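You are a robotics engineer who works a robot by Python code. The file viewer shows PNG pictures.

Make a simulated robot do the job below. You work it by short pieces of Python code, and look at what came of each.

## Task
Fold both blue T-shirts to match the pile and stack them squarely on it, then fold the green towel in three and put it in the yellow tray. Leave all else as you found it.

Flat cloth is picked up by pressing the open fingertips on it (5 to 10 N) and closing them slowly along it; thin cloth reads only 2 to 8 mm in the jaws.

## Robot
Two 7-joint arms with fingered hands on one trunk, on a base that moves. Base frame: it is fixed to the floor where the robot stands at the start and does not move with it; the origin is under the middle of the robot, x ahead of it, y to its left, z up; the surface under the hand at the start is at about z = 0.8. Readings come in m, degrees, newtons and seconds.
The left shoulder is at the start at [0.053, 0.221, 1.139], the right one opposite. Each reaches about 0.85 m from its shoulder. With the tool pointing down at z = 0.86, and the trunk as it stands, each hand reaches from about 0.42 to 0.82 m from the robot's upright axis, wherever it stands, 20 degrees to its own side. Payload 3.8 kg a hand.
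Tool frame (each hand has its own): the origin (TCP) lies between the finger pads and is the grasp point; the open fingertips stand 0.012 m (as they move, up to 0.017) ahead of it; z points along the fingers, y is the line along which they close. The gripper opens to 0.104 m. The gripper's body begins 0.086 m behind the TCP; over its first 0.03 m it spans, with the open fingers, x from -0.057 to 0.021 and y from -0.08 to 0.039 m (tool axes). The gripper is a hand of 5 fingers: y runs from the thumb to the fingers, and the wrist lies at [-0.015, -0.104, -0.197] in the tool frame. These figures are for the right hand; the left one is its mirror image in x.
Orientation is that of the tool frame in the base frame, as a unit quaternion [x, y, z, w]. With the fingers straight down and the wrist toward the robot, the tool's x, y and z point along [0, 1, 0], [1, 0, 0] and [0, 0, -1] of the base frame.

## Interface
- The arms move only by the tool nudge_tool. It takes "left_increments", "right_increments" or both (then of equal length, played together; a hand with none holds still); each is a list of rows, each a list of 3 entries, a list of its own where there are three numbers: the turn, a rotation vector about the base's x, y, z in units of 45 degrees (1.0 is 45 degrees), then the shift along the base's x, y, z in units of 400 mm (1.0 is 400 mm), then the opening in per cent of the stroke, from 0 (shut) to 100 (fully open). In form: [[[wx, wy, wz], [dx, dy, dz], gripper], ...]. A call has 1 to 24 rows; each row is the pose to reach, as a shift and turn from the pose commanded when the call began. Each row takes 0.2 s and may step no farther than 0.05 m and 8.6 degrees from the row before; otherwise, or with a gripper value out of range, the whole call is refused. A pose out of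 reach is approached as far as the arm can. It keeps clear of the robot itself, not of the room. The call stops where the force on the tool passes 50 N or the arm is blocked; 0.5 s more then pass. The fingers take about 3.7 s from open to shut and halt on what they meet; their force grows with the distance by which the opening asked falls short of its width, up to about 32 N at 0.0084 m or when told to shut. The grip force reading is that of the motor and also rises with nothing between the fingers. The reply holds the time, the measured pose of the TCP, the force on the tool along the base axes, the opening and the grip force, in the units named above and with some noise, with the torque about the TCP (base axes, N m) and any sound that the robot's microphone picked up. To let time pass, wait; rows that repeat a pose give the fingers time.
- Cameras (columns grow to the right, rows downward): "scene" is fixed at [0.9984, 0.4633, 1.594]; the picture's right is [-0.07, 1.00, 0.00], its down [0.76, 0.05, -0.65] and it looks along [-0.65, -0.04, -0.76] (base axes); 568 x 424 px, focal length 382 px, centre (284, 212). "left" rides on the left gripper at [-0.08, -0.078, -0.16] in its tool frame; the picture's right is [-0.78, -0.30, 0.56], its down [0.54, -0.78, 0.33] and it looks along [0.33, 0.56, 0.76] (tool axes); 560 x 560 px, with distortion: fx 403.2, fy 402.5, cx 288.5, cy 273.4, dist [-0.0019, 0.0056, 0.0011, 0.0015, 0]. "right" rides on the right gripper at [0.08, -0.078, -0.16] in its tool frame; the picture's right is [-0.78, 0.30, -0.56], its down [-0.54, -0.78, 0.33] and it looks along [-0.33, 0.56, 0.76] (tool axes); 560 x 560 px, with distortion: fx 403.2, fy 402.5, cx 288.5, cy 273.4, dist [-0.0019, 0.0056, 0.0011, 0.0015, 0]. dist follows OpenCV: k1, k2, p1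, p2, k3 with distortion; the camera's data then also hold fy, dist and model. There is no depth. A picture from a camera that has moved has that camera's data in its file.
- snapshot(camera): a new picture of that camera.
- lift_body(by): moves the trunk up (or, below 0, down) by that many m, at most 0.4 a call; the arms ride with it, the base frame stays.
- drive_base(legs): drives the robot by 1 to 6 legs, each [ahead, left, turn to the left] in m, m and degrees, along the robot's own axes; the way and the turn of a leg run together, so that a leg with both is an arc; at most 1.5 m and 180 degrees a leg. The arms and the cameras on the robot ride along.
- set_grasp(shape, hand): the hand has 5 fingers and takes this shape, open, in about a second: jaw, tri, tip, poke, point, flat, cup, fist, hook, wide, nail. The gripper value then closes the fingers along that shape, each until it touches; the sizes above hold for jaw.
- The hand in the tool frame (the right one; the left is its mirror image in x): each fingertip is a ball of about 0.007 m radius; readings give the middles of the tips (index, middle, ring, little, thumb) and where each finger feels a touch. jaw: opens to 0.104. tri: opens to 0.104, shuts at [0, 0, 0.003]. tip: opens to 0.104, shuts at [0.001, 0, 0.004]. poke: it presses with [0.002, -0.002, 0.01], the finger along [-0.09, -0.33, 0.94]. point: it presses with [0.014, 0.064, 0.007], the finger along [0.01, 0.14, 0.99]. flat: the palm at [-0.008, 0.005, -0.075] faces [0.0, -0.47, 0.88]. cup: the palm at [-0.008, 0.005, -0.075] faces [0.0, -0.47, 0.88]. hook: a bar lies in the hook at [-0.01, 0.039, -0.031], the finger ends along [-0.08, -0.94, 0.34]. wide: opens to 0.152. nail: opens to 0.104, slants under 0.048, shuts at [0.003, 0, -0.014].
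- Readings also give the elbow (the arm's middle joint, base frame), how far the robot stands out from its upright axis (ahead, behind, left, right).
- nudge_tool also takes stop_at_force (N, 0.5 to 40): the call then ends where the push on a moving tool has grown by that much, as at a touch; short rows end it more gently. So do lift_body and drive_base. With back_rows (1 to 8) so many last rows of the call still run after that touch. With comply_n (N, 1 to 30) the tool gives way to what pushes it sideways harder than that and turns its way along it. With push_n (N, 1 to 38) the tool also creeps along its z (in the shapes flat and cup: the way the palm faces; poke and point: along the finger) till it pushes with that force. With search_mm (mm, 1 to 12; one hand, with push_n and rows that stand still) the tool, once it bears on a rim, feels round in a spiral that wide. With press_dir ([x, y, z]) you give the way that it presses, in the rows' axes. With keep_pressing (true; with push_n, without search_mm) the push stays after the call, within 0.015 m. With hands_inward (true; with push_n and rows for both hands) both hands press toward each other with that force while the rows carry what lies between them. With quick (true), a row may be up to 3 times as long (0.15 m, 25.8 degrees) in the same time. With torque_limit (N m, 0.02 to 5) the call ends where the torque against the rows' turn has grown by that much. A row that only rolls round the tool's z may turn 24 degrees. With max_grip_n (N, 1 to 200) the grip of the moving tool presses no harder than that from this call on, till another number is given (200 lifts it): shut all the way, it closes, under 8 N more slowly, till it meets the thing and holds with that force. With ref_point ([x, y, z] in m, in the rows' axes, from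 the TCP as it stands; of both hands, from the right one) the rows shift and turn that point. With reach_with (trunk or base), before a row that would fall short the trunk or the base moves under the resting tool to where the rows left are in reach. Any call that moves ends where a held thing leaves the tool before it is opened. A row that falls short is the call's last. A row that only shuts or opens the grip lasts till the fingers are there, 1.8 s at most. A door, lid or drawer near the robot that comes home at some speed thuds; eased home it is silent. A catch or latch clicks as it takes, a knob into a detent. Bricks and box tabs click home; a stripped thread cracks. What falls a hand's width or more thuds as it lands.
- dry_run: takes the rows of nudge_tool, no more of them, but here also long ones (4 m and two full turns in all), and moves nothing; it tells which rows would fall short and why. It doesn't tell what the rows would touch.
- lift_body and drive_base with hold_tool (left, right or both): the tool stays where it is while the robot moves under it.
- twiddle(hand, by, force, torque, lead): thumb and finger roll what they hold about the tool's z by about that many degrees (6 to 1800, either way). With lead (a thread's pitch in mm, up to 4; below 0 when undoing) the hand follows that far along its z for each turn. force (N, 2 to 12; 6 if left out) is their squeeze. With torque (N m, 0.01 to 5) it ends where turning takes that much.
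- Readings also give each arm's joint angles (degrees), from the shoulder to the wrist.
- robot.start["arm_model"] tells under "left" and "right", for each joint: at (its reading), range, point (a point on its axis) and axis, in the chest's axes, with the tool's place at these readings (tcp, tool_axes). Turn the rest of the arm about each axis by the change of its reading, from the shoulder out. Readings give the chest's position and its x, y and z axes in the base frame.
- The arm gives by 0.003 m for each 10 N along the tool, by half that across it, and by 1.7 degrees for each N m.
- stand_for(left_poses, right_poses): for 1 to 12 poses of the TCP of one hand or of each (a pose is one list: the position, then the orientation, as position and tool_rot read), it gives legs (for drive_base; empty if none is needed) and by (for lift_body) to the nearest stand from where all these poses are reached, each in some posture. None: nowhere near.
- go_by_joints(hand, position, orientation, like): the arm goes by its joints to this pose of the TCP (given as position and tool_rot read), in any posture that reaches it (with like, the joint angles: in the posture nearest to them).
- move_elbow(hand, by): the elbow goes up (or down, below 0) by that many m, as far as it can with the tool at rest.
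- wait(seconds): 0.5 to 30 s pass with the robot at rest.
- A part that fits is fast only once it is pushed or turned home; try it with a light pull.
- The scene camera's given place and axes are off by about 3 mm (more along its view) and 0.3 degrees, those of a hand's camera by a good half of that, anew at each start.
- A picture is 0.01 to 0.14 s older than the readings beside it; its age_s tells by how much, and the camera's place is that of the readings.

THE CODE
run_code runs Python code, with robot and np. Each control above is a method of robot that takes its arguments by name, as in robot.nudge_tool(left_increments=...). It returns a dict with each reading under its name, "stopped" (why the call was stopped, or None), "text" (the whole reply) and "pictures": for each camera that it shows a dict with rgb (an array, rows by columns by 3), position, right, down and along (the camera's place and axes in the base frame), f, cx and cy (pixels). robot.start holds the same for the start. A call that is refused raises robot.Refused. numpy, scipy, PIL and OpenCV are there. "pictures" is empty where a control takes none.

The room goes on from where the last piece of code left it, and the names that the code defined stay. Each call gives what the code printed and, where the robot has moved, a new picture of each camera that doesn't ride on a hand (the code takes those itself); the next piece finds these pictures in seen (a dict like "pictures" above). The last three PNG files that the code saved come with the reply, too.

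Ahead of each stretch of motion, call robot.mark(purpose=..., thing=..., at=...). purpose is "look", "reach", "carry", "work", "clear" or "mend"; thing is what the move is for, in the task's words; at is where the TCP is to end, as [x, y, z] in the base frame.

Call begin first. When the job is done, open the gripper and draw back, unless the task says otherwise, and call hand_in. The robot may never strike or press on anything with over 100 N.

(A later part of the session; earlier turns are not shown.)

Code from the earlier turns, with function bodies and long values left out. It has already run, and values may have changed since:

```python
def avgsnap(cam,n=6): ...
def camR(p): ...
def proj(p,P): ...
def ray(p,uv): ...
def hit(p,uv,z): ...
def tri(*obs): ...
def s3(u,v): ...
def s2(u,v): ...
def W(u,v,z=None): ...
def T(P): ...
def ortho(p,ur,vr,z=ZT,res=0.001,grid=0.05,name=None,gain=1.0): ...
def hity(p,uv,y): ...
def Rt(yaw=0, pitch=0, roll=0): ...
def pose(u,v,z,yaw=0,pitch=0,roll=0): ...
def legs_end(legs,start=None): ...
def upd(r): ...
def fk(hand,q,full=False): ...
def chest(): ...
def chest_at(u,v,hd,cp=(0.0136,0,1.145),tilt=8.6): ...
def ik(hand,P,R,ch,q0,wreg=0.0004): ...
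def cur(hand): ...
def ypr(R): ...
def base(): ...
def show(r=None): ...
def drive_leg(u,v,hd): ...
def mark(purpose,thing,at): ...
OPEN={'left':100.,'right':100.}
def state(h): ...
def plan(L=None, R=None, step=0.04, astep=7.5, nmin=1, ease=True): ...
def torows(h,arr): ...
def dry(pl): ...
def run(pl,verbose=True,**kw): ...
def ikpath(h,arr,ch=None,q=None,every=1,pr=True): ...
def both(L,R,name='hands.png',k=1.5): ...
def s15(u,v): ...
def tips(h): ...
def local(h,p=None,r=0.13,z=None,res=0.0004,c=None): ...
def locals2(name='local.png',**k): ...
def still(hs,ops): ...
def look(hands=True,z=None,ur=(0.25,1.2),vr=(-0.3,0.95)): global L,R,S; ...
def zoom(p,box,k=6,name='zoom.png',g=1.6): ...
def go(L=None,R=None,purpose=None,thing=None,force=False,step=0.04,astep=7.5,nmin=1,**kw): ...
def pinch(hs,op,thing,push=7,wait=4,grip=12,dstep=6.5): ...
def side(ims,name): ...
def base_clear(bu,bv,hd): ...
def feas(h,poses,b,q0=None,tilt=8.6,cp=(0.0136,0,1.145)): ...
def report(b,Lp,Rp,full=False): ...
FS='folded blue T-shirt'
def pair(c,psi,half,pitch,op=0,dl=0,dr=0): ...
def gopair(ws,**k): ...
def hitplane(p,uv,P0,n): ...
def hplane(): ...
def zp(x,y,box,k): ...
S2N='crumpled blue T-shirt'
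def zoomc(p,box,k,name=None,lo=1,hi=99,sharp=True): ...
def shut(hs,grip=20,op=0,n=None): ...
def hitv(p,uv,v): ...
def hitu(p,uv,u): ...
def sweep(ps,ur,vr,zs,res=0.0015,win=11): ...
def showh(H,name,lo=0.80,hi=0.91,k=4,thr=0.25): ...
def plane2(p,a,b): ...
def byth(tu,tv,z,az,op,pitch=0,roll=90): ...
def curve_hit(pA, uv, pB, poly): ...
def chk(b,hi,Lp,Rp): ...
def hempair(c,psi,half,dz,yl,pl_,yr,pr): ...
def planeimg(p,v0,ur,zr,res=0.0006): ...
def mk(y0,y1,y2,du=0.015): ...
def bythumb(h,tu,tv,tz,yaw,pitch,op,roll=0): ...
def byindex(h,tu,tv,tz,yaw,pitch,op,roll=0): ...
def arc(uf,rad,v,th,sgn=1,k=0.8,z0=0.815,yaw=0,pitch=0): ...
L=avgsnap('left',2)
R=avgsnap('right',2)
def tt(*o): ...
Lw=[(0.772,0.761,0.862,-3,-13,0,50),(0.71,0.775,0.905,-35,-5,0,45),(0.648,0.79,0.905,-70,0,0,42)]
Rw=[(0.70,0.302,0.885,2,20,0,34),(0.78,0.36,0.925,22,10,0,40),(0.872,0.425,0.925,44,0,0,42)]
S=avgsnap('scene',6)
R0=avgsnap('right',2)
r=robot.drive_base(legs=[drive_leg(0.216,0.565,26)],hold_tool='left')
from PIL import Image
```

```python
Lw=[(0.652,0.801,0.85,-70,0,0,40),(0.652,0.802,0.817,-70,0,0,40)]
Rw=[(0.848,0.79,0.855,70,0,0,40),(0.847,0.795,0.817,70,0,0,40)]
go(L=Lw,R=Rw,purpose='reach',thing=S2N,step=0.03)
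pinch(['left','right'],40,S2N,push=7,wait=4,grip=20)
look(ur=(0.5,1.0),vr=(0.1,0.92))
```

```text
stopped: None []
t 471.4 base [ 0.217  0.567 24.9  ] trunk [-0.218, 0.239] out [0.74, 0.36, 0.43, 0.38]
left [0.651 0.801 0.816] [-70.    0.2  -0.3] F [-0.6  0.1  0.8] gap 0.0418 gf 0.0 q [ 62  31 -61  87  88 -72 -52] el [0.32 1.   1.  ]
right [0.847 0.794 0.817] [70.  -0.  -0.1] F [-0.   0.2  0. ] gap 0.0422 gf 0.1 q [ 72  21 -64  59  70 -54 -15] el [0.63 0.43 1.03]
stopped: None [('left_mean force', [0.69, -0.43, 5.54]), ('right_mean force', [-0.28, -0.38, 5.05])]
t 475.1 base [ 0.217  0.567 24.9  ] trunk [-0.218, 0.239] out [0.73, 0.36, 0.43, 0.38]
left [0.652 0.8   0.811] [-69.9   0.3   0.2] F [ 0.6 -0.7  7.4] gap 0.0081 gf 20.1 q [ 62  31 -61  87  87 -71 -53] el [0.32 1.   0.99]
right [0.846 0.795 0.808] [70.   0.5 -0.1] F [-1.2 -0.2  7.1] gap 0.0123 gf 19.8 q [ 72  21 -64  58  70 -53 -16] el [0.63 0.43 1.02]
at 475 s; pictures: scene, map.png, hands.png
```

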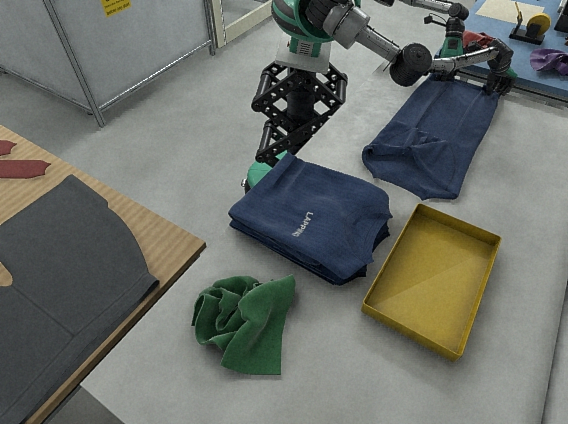

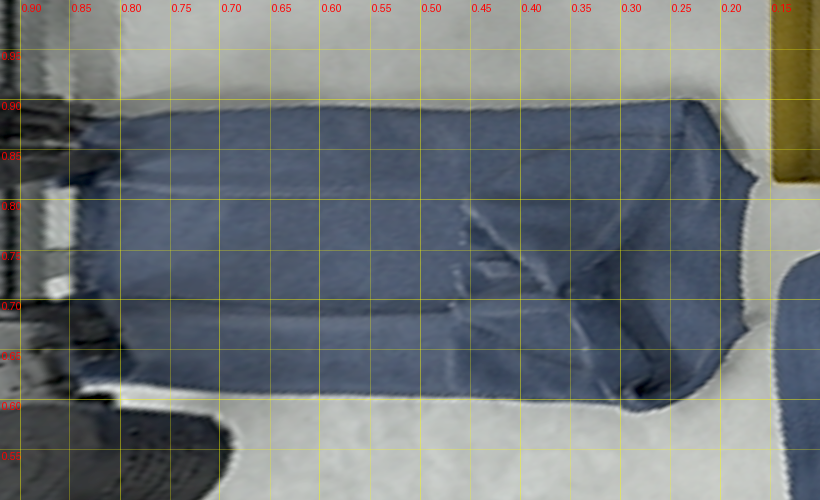

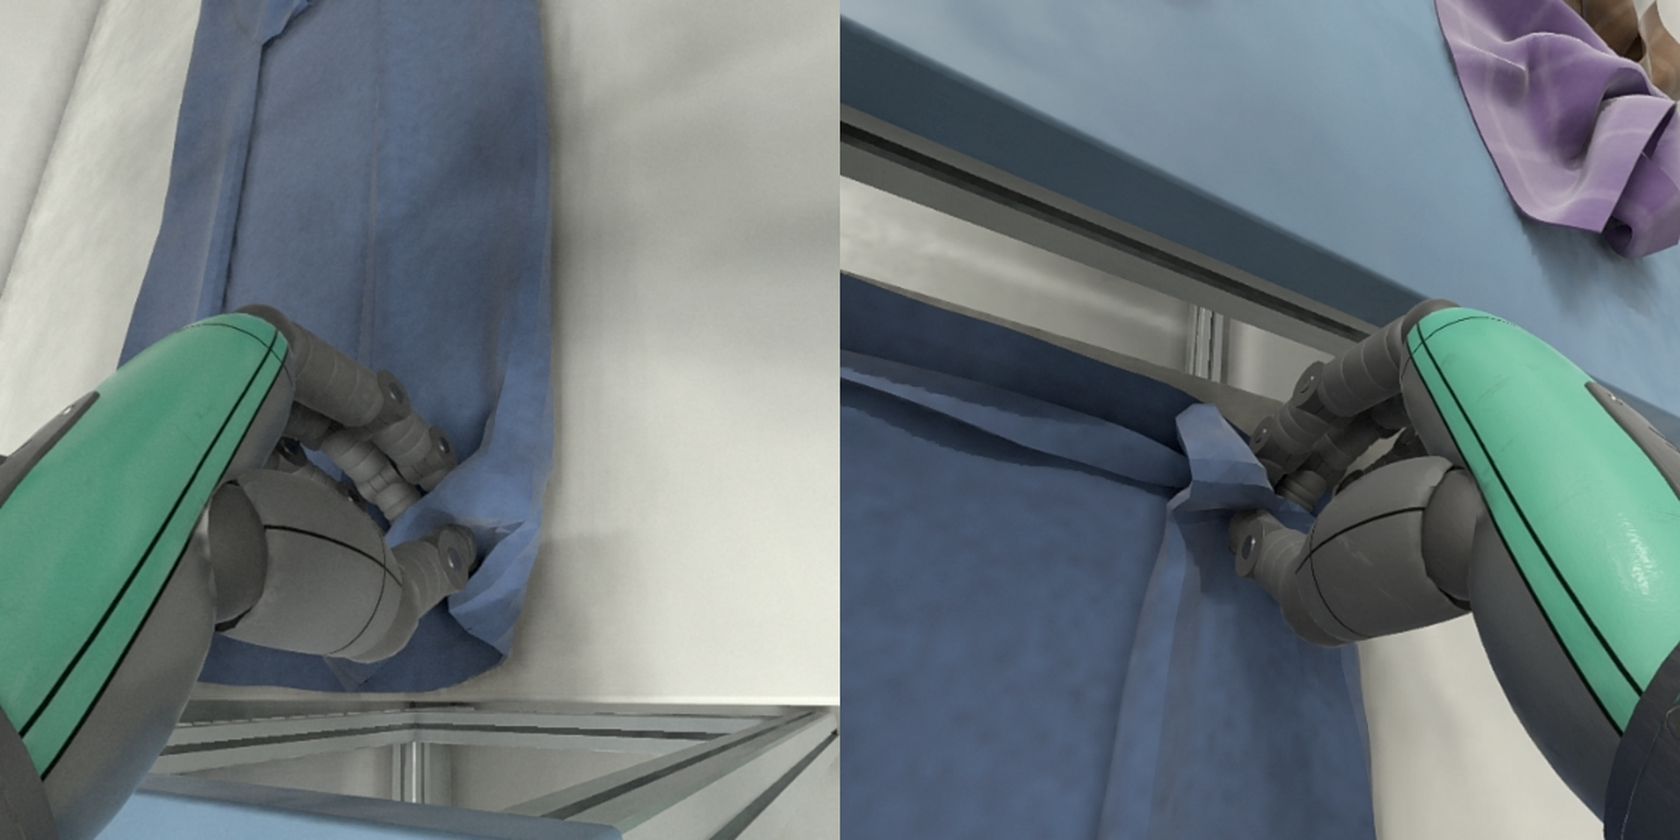

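```python
Lw=[(0.651,0.797,0.835,-70,0,0,0),(0.649,0.775,0.90,-70,0,0,0),(0.647,0.735,0.965,-70,0,0,0),(0.646,0.685,1.005,-70,0,0,0)]
Rw=[(0.847,0.793,0.835,70,0,0,0),(0.849,0.773,0.90,70,2,0,0),(0.851,0.735,0.965,70,5,0,0),(0.852,0.685,1.005,70,8,0,0)]
go(L=Lw,R=Rw,purpose='work',thing=S2N,step=0.028)
look(ur=(0.5,1.0),vr=(0.1,0.92))
zoom(S,(350,10,540,210),5,'z1.png',1.3)
```

```text
stopped: None []
t 477.8 base [ 0.217  0.567 24.9  ] trunk [-0.218, 0.239] out [0.68, 0.36, 0.37, 0.49]
left [0.646 0.686 1.001] [-69.9  -0.6  -0.1] F [0.3 0.1 0.5] gap 0.0059 gf 19.9 q [ 80  19 -58  96  89 -83 -24] el [0.39 0.97 1.06]
right [0.852 0.685 1.   ] [70.   7.6 -0. ] F [-1.3  0.4 -0.3] gap 0.0079 gf 19.9 q [ 77  45 -52  86  81 -67 -12] el [0.63 0.31 1.07]
at 478 s; pictures: scene, map.png, hands.png, z1.png
```

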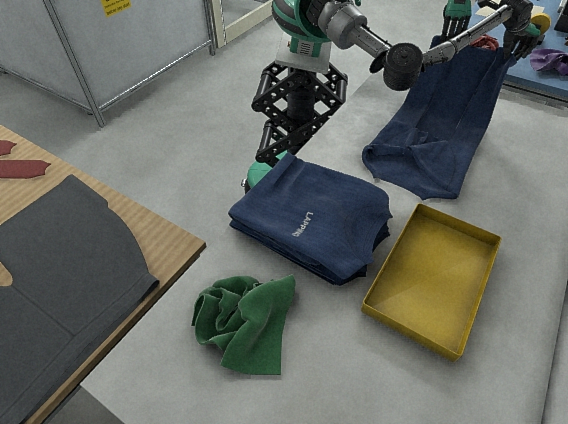

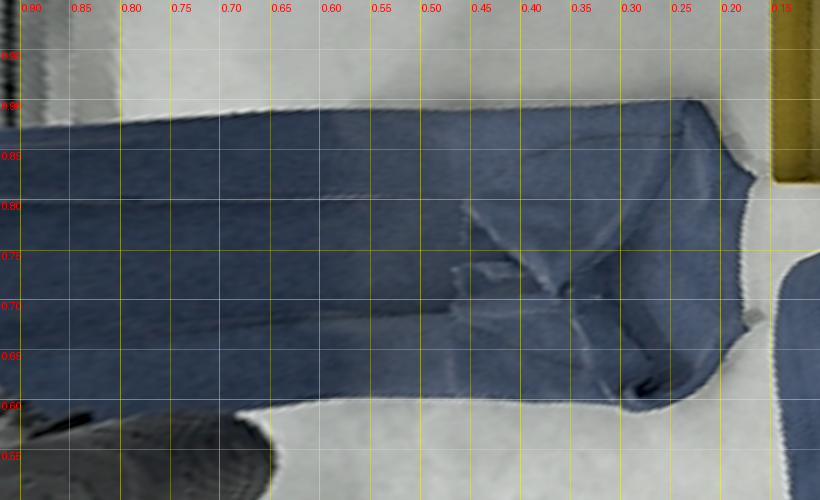

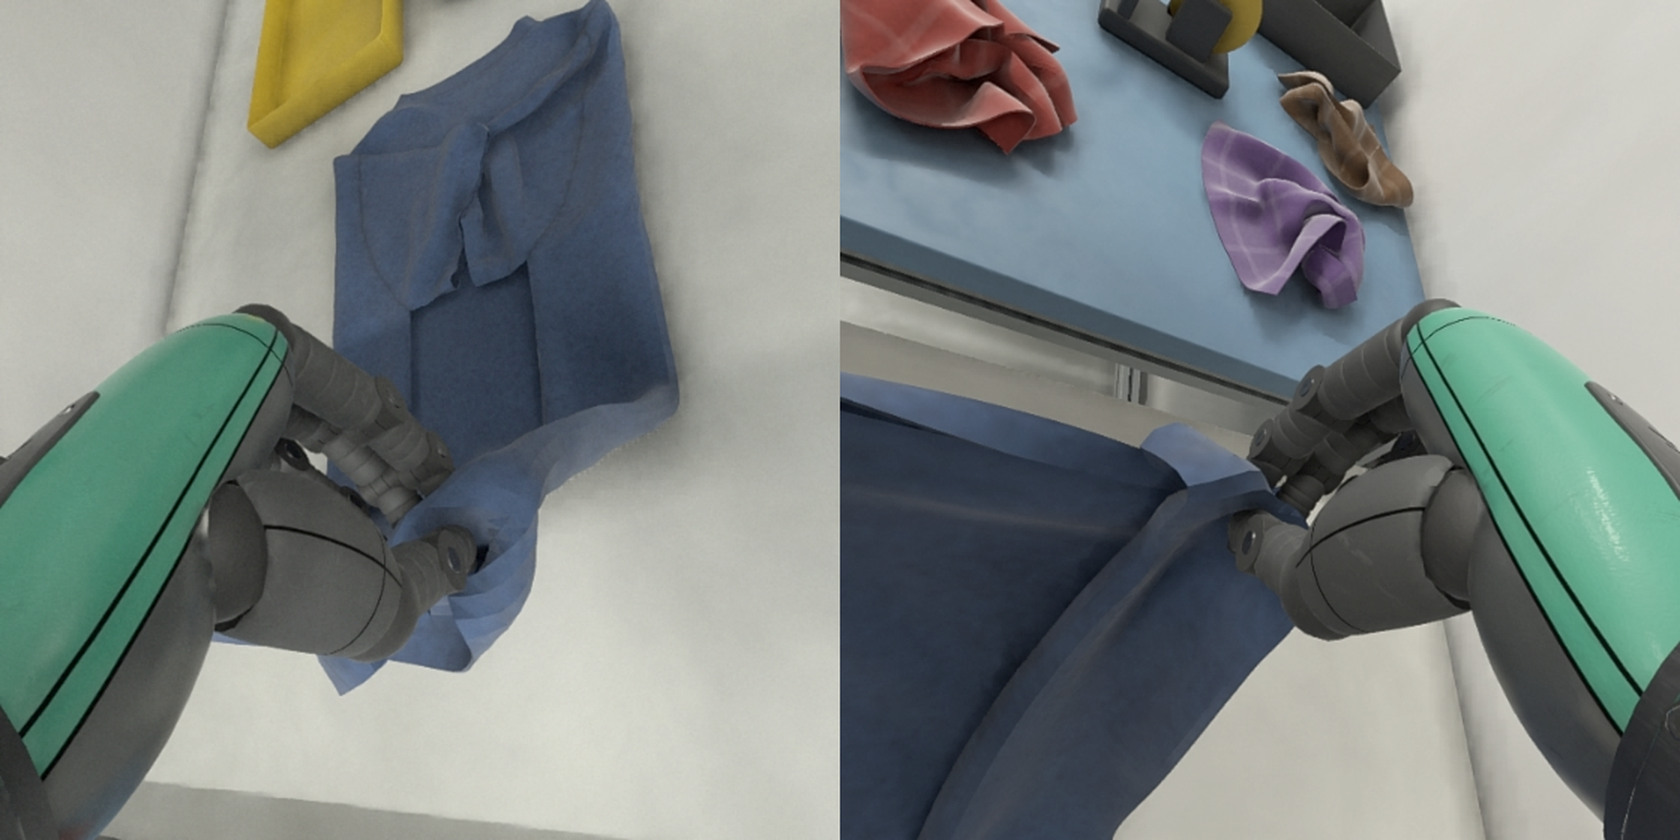

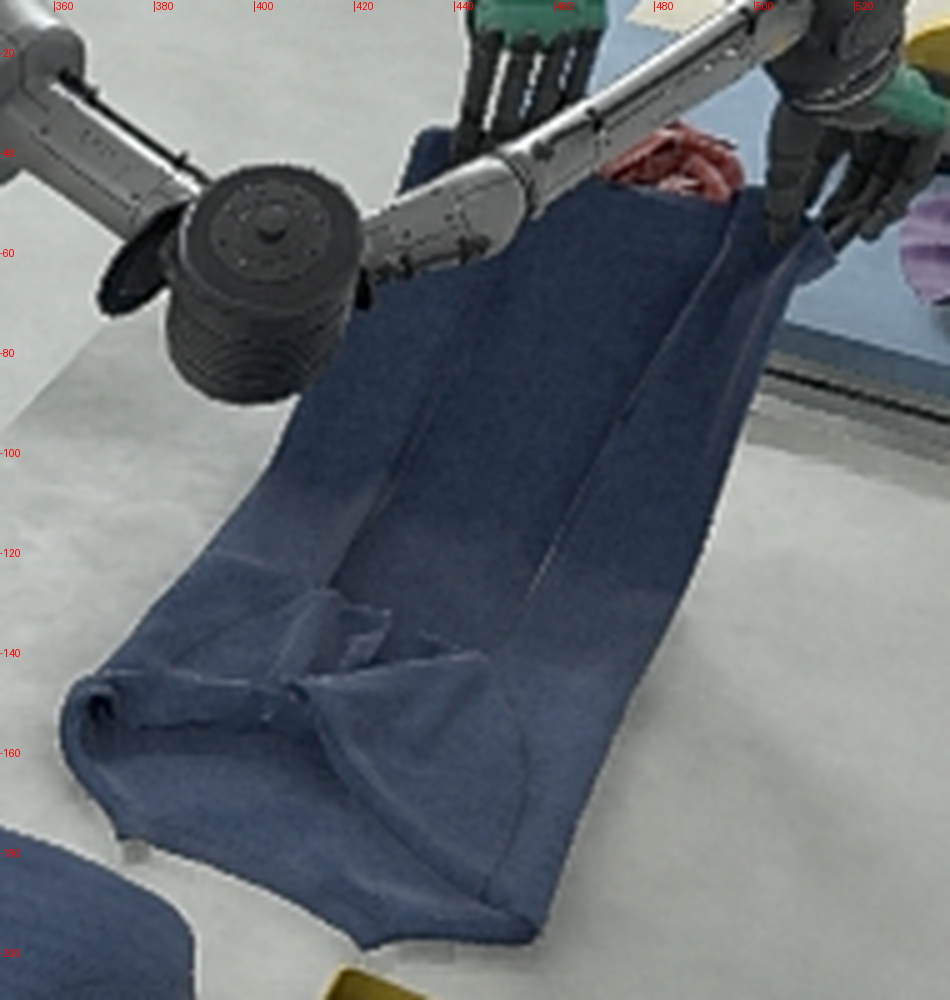

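```python
mark('work',S2N,(0.852,0.385,1.0))
b=base()
r=robot.drive_base(legs=[drive_leg(b[0],b[1]-0.295,b[2])]); upd(r); show(r)
cl=state('left'); cr=state('right'); print(cl,cr)
Lw=[(0.645,0.345,0.955,-70,-5,0,0),(0.644,0.305,0.89,-70,-10,0,0)]
Rw=[(0.852,0.345,0.955,70,12,0,0),(0.852,0.305,0.885,70,18,0,0)]
go(L=Lw,R=Rw,purpose='work',thing=S2N,step=0.025)
look(ur=(0.5,1.0),vr=(0.1,0.92))
zoom(S,(340,60,500,220),6,'z1.png',1.3)
```

```text
stopped: None []
t 480.9 base [ 0.216  0.277 25.7  ] trunk [-0.218, 0.238] out [0.68, 0.39, 0.37, 0.49]
left [0.643 0.399 1.001] [-69.6  -0.3  -0.2] F [ 0.1 -0.5  0.2] gap 0.0059 gf 19.6 q [ 79  19 -58  96  89 -83 -24] el [0.38 0.68 1.06]
right [0.849 0.399 1.   ] [70.3  7.6  0.1] F [-1.3  0.2 -0.3] gap 0.0051 gf 19.6 q [ 77  45 -52  86  81 -67 -12] el [0.63 0.02 1.07]
[  0.64271042   0.39900032   1.0009     -69.6         -0.3
  -0.2          0.        ] [ 0.84914755  0.39873466  1.0003     70.3         7.6         0.1
  0.        ]
stopped: None []
t 483.1 base [ 0.216  0.277 25.7  ] trunk [-0.218, 0.238] out [0.64, 0.39, 0.35, 0.54]
left [0.644 0.306 0.89 ] [-70.  -10.2  -0.1] F [ 0.4 -0.   0.8] gap 0.0059 gf 19.6 q [ 76   4 -73  89  75 -78 -18] el [0.42 0.61 1.04]
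right [0.852 0.305 0.885] [70.  18.2 -0.1] F [-1.6  0.4  0. ] gap 0.0046 gf 19.8 q [ 49  63 -42  94  97 -43 -34] el [ 0.57 -0.07  1.04]
at 483 s; pictures: scene, map.png, hands.png, z1.png
```

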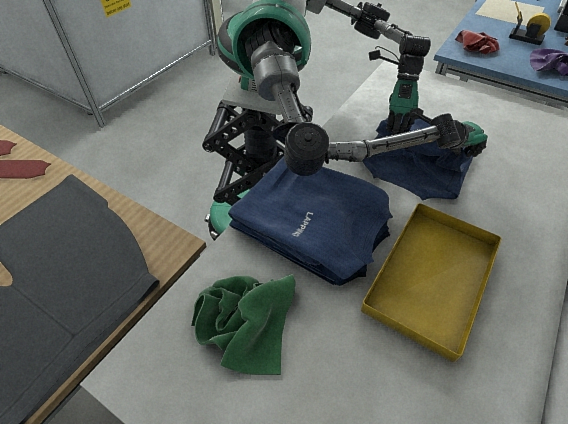

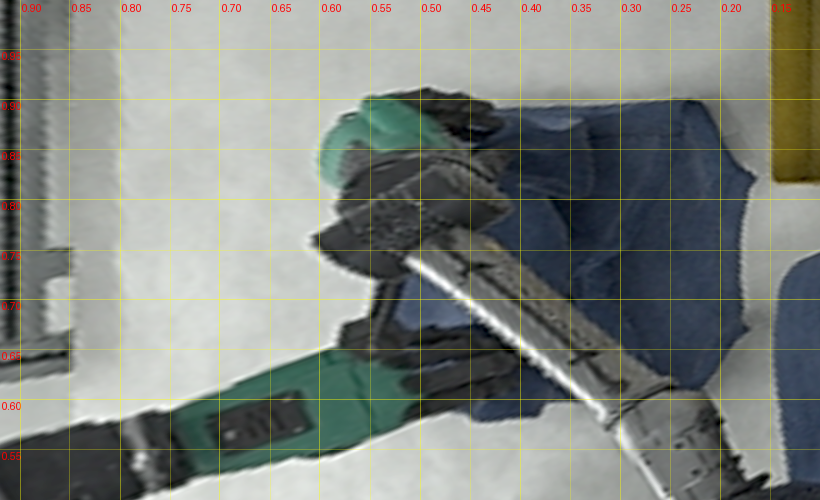

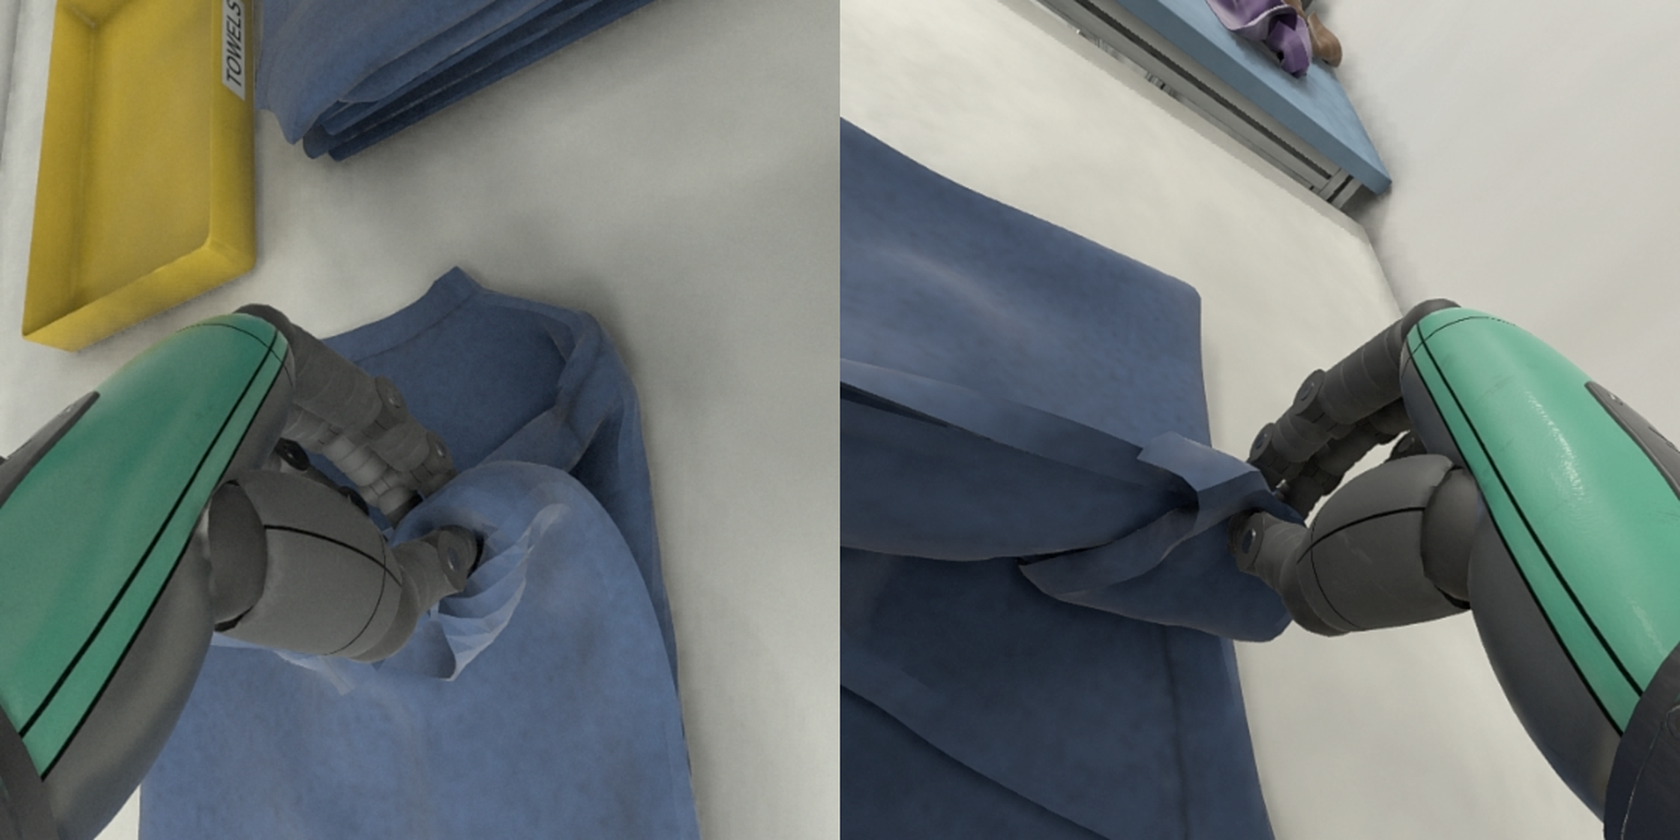

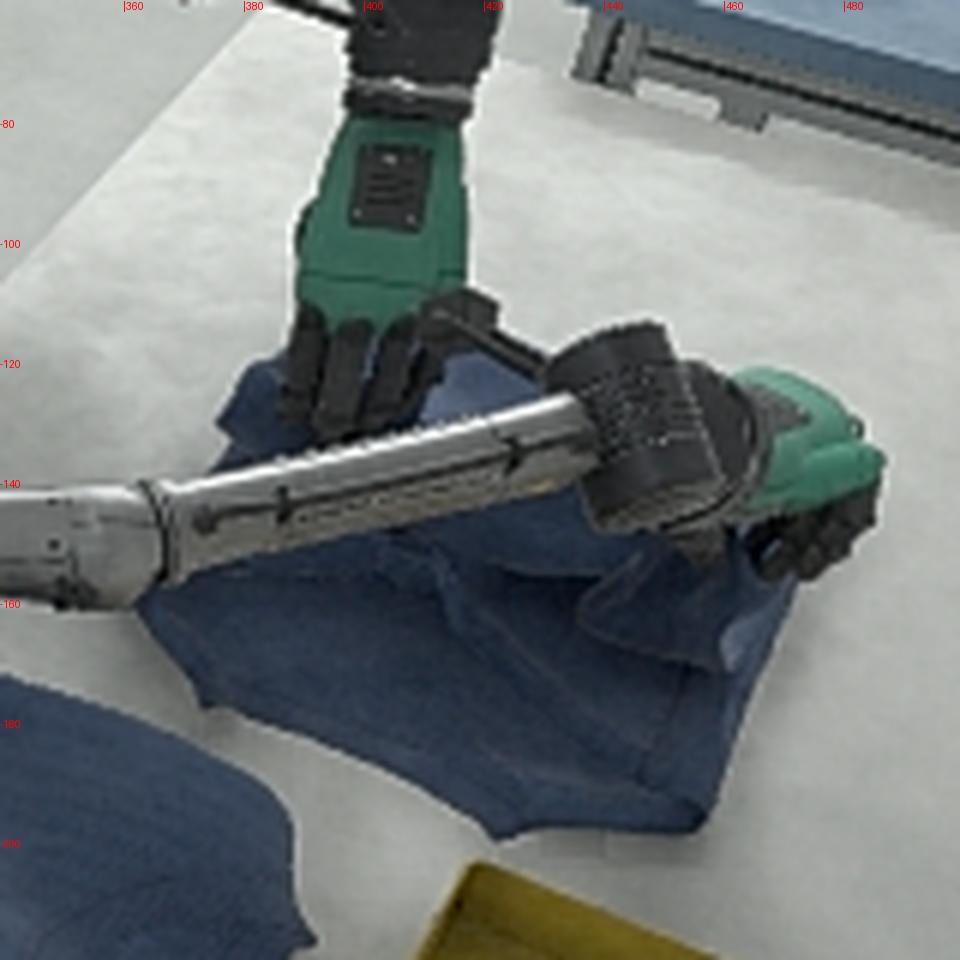

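```python
for uv in [(236,189),(180,163),(120,138),(60,112),(1,79)]:
    print(uv,[T(hit(R,uv,z)).round(3) for z in (0.815,0.825)])
for uv in [(305,178),(395,208)]:
    print(uv,[T(hit(L,uv,z)).round(3) for z in (0.803,0.815,0.825)])
for uv in [(422,199),(373,177),(456,197)]:
    print(uv,[T(hit(S,uv,z)).round(3) for z in (0.803,0.815)])
print(tri((L,(305,178)),(S,(373,177)))[0],T(tri((L,(305,178)),(S,(373,177)))[0]))
```

```text
(236, 189) [array([0.895, 0.522, 0.815]), array([0.887, 0.507, 0.825])]
(180, 163) [array([0.836, 0.521, 0.815]), array([0.831, 0.506, 0.825])]
(120, 138) [array([0.785, 0.516, 0.815]), array([0.782, 0.501, 0.825])]
(60, 112) [array([0.741, 0.513, 0.815]), array([0.741, 0.498, 0.825])]
(1, 79) [array([0.704, 0.519, 0.815]), array([0.705, 0.504, 0.825])]
(305, 178) [array([0.669, 0.167, 0.803]), array([0.663, 0.174, 0.815]), array([0.659, 0.181, 0.825])]
(395, 208) [array([0.605, 0.213, 0.803]), array([0.603, 0.219, 0.815]), array([0.601, 0.223, 0.825])]
(422, 199) [array([0.821, 0.166, 0.803]), array([0.822, 0.154, 0.815])]
(373, 177) [array([0.669, 0.173, 0.803]), array([0.673, 0.16 , 0.815])]
(456, 197) [array([0.899, 0.226, 0.803]), array([0.899, 0.212, 0.815])]
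[0.17514517 0.66728923 0.80564528] [0.66883262 0.16915574 0.80564528]
at 483 s; pictures: none, as the robot has not moved
```

```python
Lw=[(0.644,0.285,0.866,-70,-14,0,0)]
Rw=[(0.852,0.277,0.853,70,20,0,0)]
go(L=Lw,R=Rw,purpose='work',thing=S2N,step=0.015)
mark('clear',S2N,(0.852,0.277,0.853))
r=robot.nudge_tool(left_increments=[[[0,0,0],[0,0,0],o] for o in (40,40,40)],right_increments=[[[0,0,0],[0,0,0],o] for o in (40,40,40)])
upd(r); OPEN['left']=40; OPEN['right']=40
for h in ('left','right'): print(h, state(h)); print(tips(h).round(3))
look(ur=(0.5,1.0),vr=(0.1,0.7))
zoom(S,(340,60,500,220),6,'z1.png',1.3)
```

```text
stopped: None []
t 484.5 base [ 0.216  0.277 25.7  ] trunk [-0.218, 0.238] out [0.62, 0.39, 0.35, 0.55]
left [0.644 0.285 0.866] [-70.  -13.9  -0. ] F [ 0.5 -0.1  0.7] gap 0.0059 gf 20.6 q [ 76  -1 -76  84  72 -78 -16] el [0.43 0.59 1.03]
right [0.852 0.277 0.853] [70.1 19.7  0.2] F [-1.5  0.5  0.2] gap 0.0046 gf 20.2 q [ 42  65 -41  92 106 -38 -45] el [ 0.56 -0.09  1.04]
left [  0.64395689   0.28500643   0.8665     -70.         -13.9
  -0.          40.        ]
[[0.647 0.259 0.856]
 [0.663 0.264 0.856]
 [0.679 0.268 0.859]
 [0.695 0.269 0.871]
 [0.633 0.312 0.87 ]]
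right [ 0.85181176  0.27741343  0.853      70.1        19.7         0.2
 40.        ]
[[0.856 0.305 0.858]
 [0.872 0.3   0.858]
 [0.887 0.293 0.862]
 [0.9   0.286 0.875]
 [0.842 0.253 0.84 ]]
at 486 s; pictures: scene, map.png, hands.png, z1.png
```

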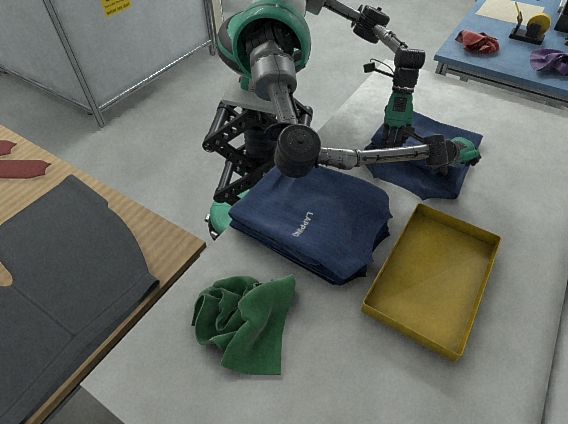

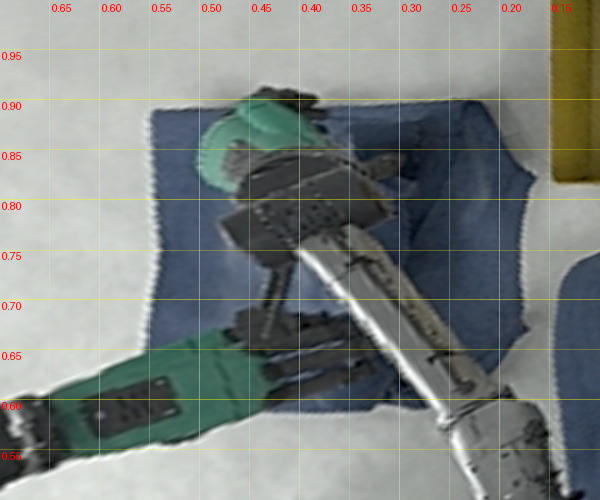

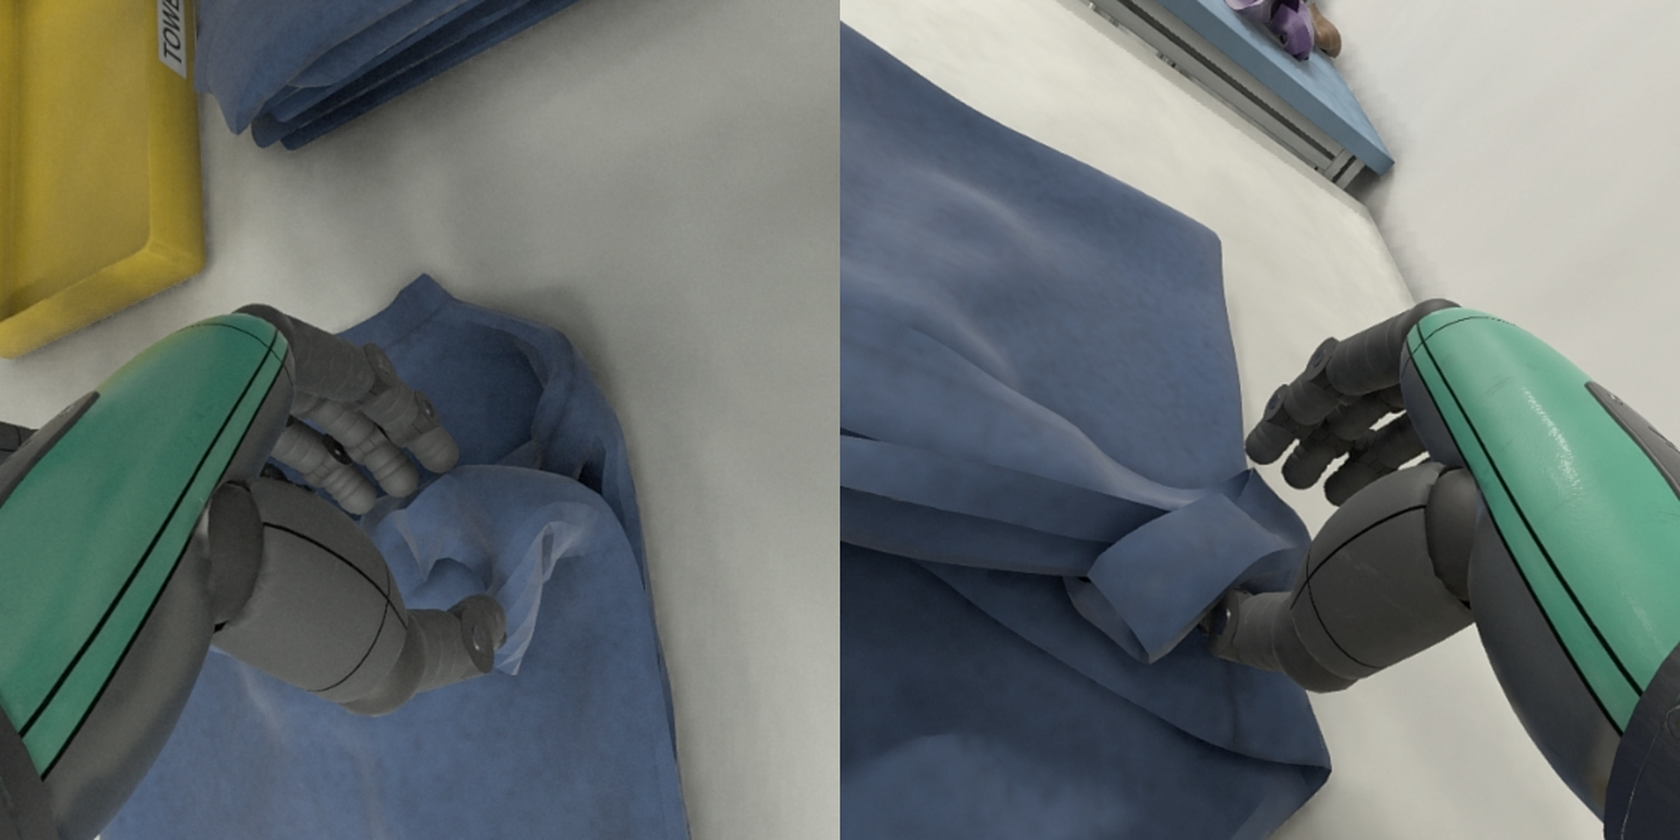

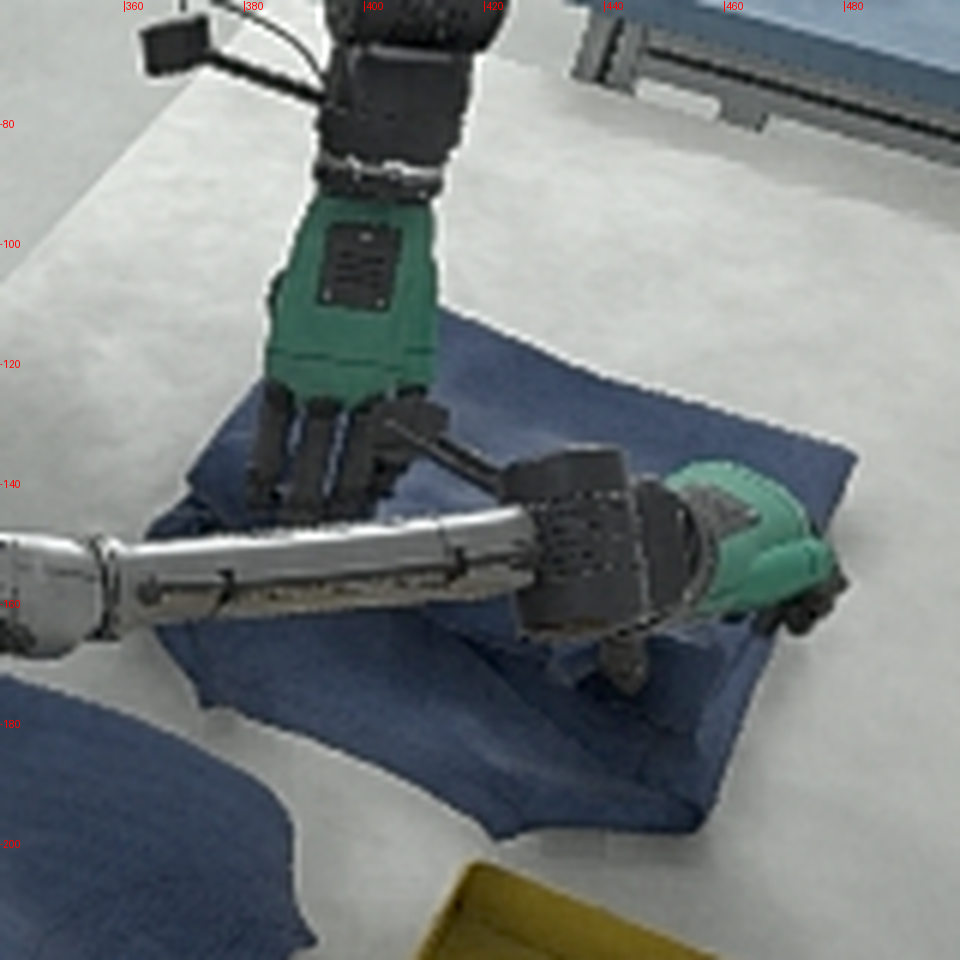

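```python
Lw=[bythumb('left',0.636,0.322,0.868,-70,2,46),bythumb('left',0.64,0.312,0.861,-70,14,50),bythumb('left',0.64,0.28,0.859,-70,16,50),bythumb('left',0.64,0.232,0.852,-70,16,50)]
Rw=[byindex('right',0.85,0.315,0.858,70,4,46),byindex('right',0.845,0.312,0.846,70,-10,50),byindex('right',0.845,0.275,0.842,70,-12,50),byindex('right',0.845,0.222,0.835,70,-12,50)]
go(L=Lw,R=Rw,purpose='work',thing=S2N,step=0.012,astep=6)
for h in ('left','right'): print(h, state(h)); print(tips(h).round(3))
look(ur=(0.5,1.0),vr=(0.1,0.7))
zoom(S,(340,60,500,220),6,'z1.png',1.3)
```

```text
stopped: None []
t 489.4 base [ 0.216  0.277 25.7  ] trunk [-0.218, 0.238] out [0.6, 0.39, 0.35, 0.55]
left [0.651 0.202 0.864] [-70.   16.    0.1] F [-0.8 -0.1  0.4] gap 0.051 gf 0.1 q [ 61   2 -71  90  70 -53 -24] el [0.39 0.59 0.97]
right [0.839 0.191 0.846] [ 69.7 -11.7  -0.2] F [-0.1  0.4  0.1] gap 0.051 gf 0.1 q [ 58  66 -51  90  86 -68 -28] el [ 0.58 -0.08  1.06]
left [  0.65060959   0.20198209   0.8638     -70.          16.
   0.1         50.        ]
[[0.656 0.169 0.868]
 [0.672 0.175 0.869]
 [0.687 0.182 0.873]
 [0.7   0.187 0.885]
 [0.64  0.232 0.853]]
right [  0.83932945   0.19056527   0.8459      69.7        -11.7
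  -0.2         50.        ]
[[0.844 0.222 0.835]
 [0.861 0.216 0.835]
 [0.877 0.211 0.84 ]
 [0.893 0.211 0.851]
 [0.828 0.158 0.849]]
at 490 s; pictures: scene, map.png, hands.png, z1.png
```

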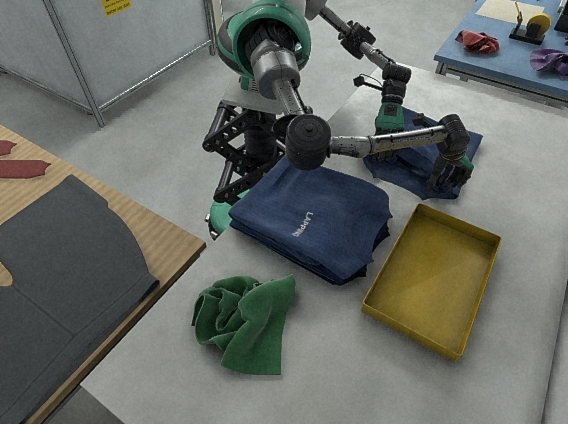

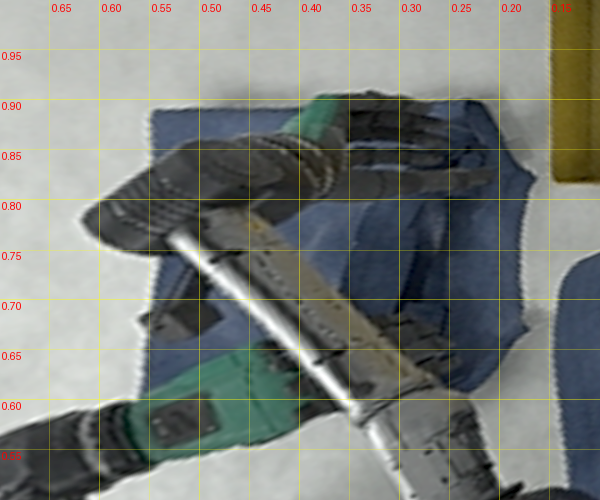

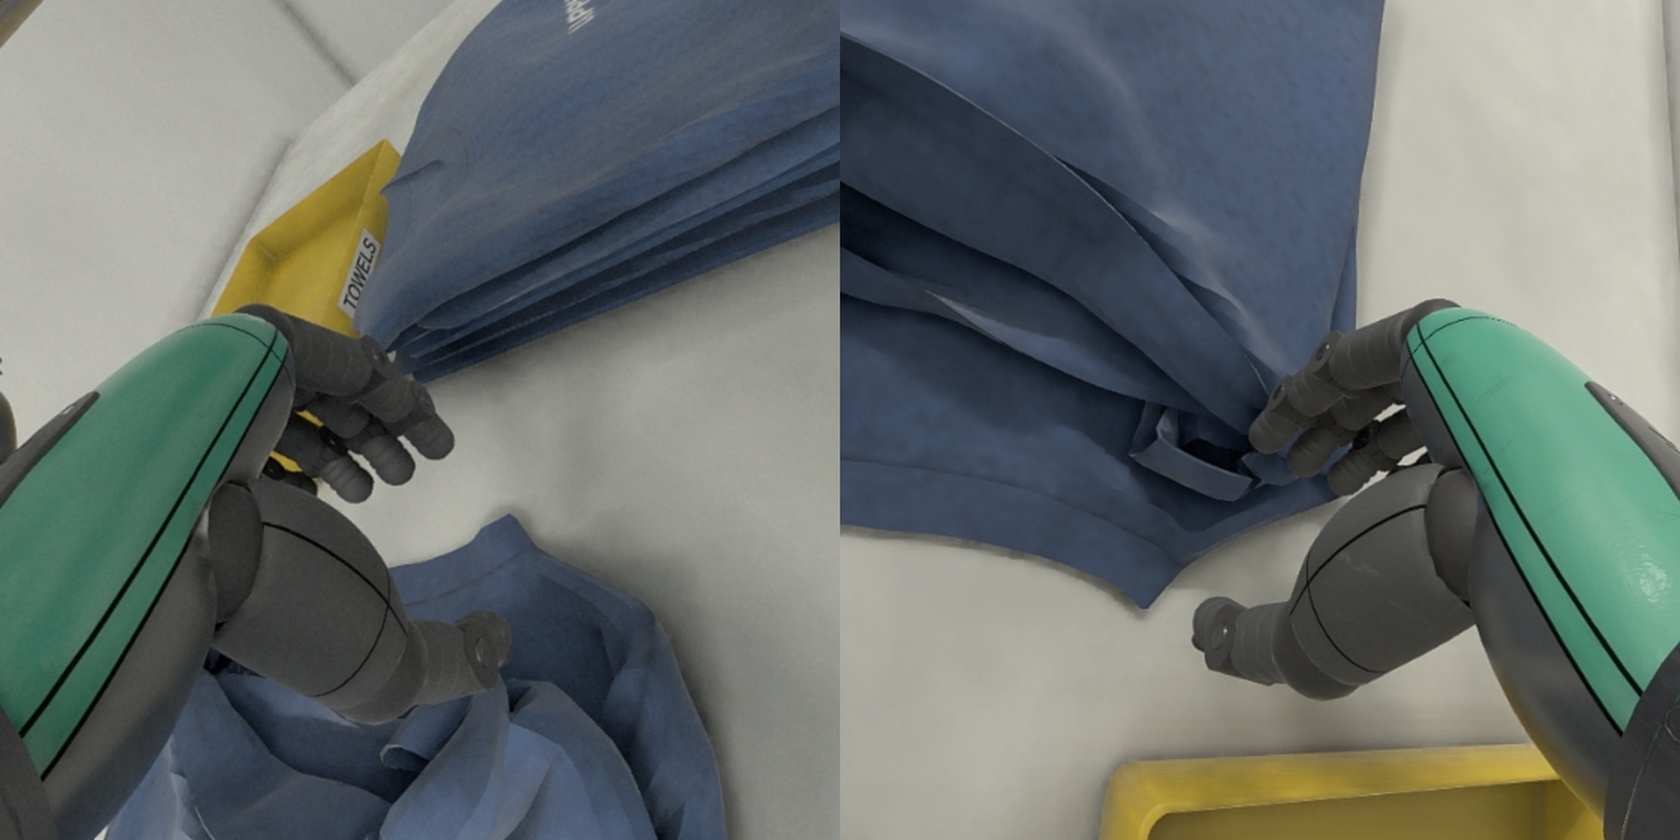

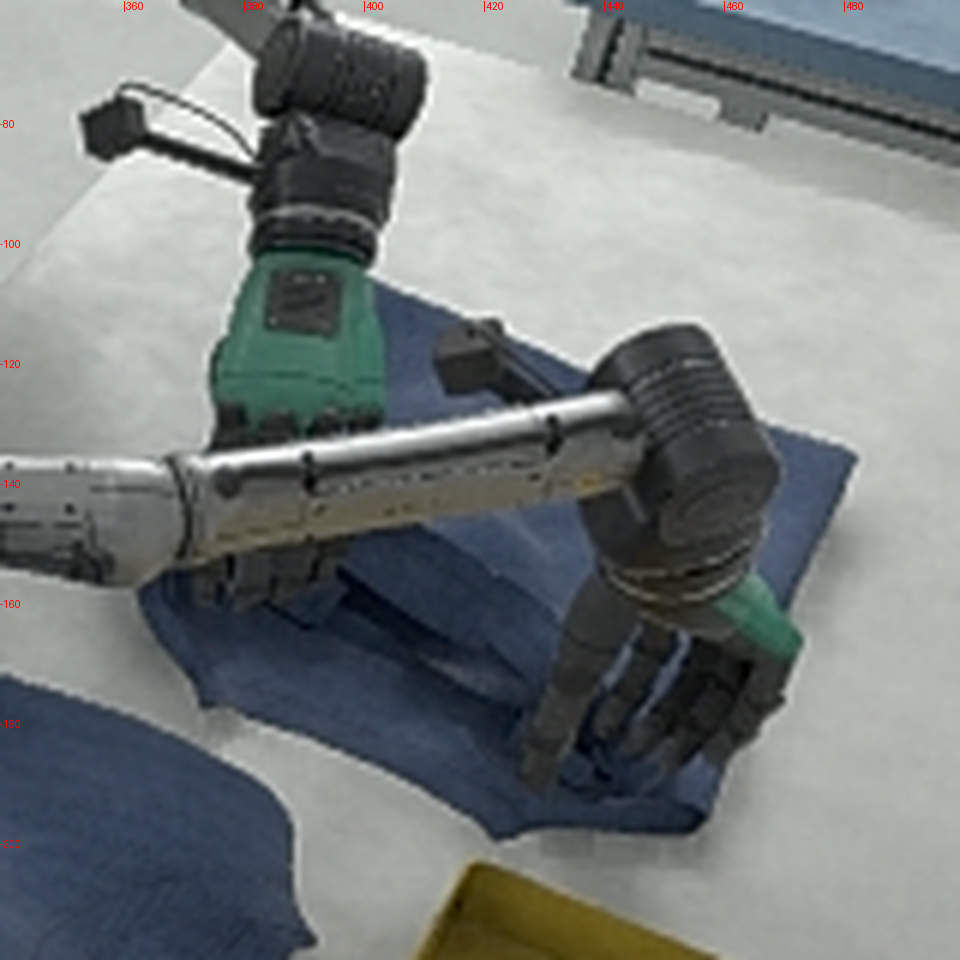

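```python
Lw=[(0.648,0.197,0.90,-66,12,0,50),(0.61,0.25,0.96,-35,4,0,52),(0.585,0.31,0.975,-5,0,0,52)]
Rw=[(0.84,0.185,0.885,70,-10,0,50),(0.855,0.22,0.94,75,-5,0,52),(0.865,0.27,0.96,80,0,0,52)]
go(L=Lw,R=Rw,purpose='reach',thing=FS)
look(ur=(0.5,1.0),vr=(0.1,0.7))
zoom(S,(340,60,500,220),6,'z1.png',1.3)
```

```text
stopped: None []
t 492.3 base [ 0.216  0.277 25.7  ] trunk [-0.218, 0.238] out [0.66, 0.39, 0.35, 0.52]
left [0.585 0.31  0.975] [-4.8 -0.  -0.3] F [-0.7 -0.   0.6] gap 0.0528 gf 0.1 q [  80    8  -72  121   44 -100   67] el [0.41 0.63 1.05]
right [0.866 0.27  0.959] [80.3 -0.2 -0.2] F [-0.2  0.1 -0.1] gap 0.0528 gf 0.1 q [ 71  56 -47  82  93 -77 -37] el [ 0.61 -0.03  1.07]
at 492 s; pictures: scene, map.png, hands.png, z1.png
```

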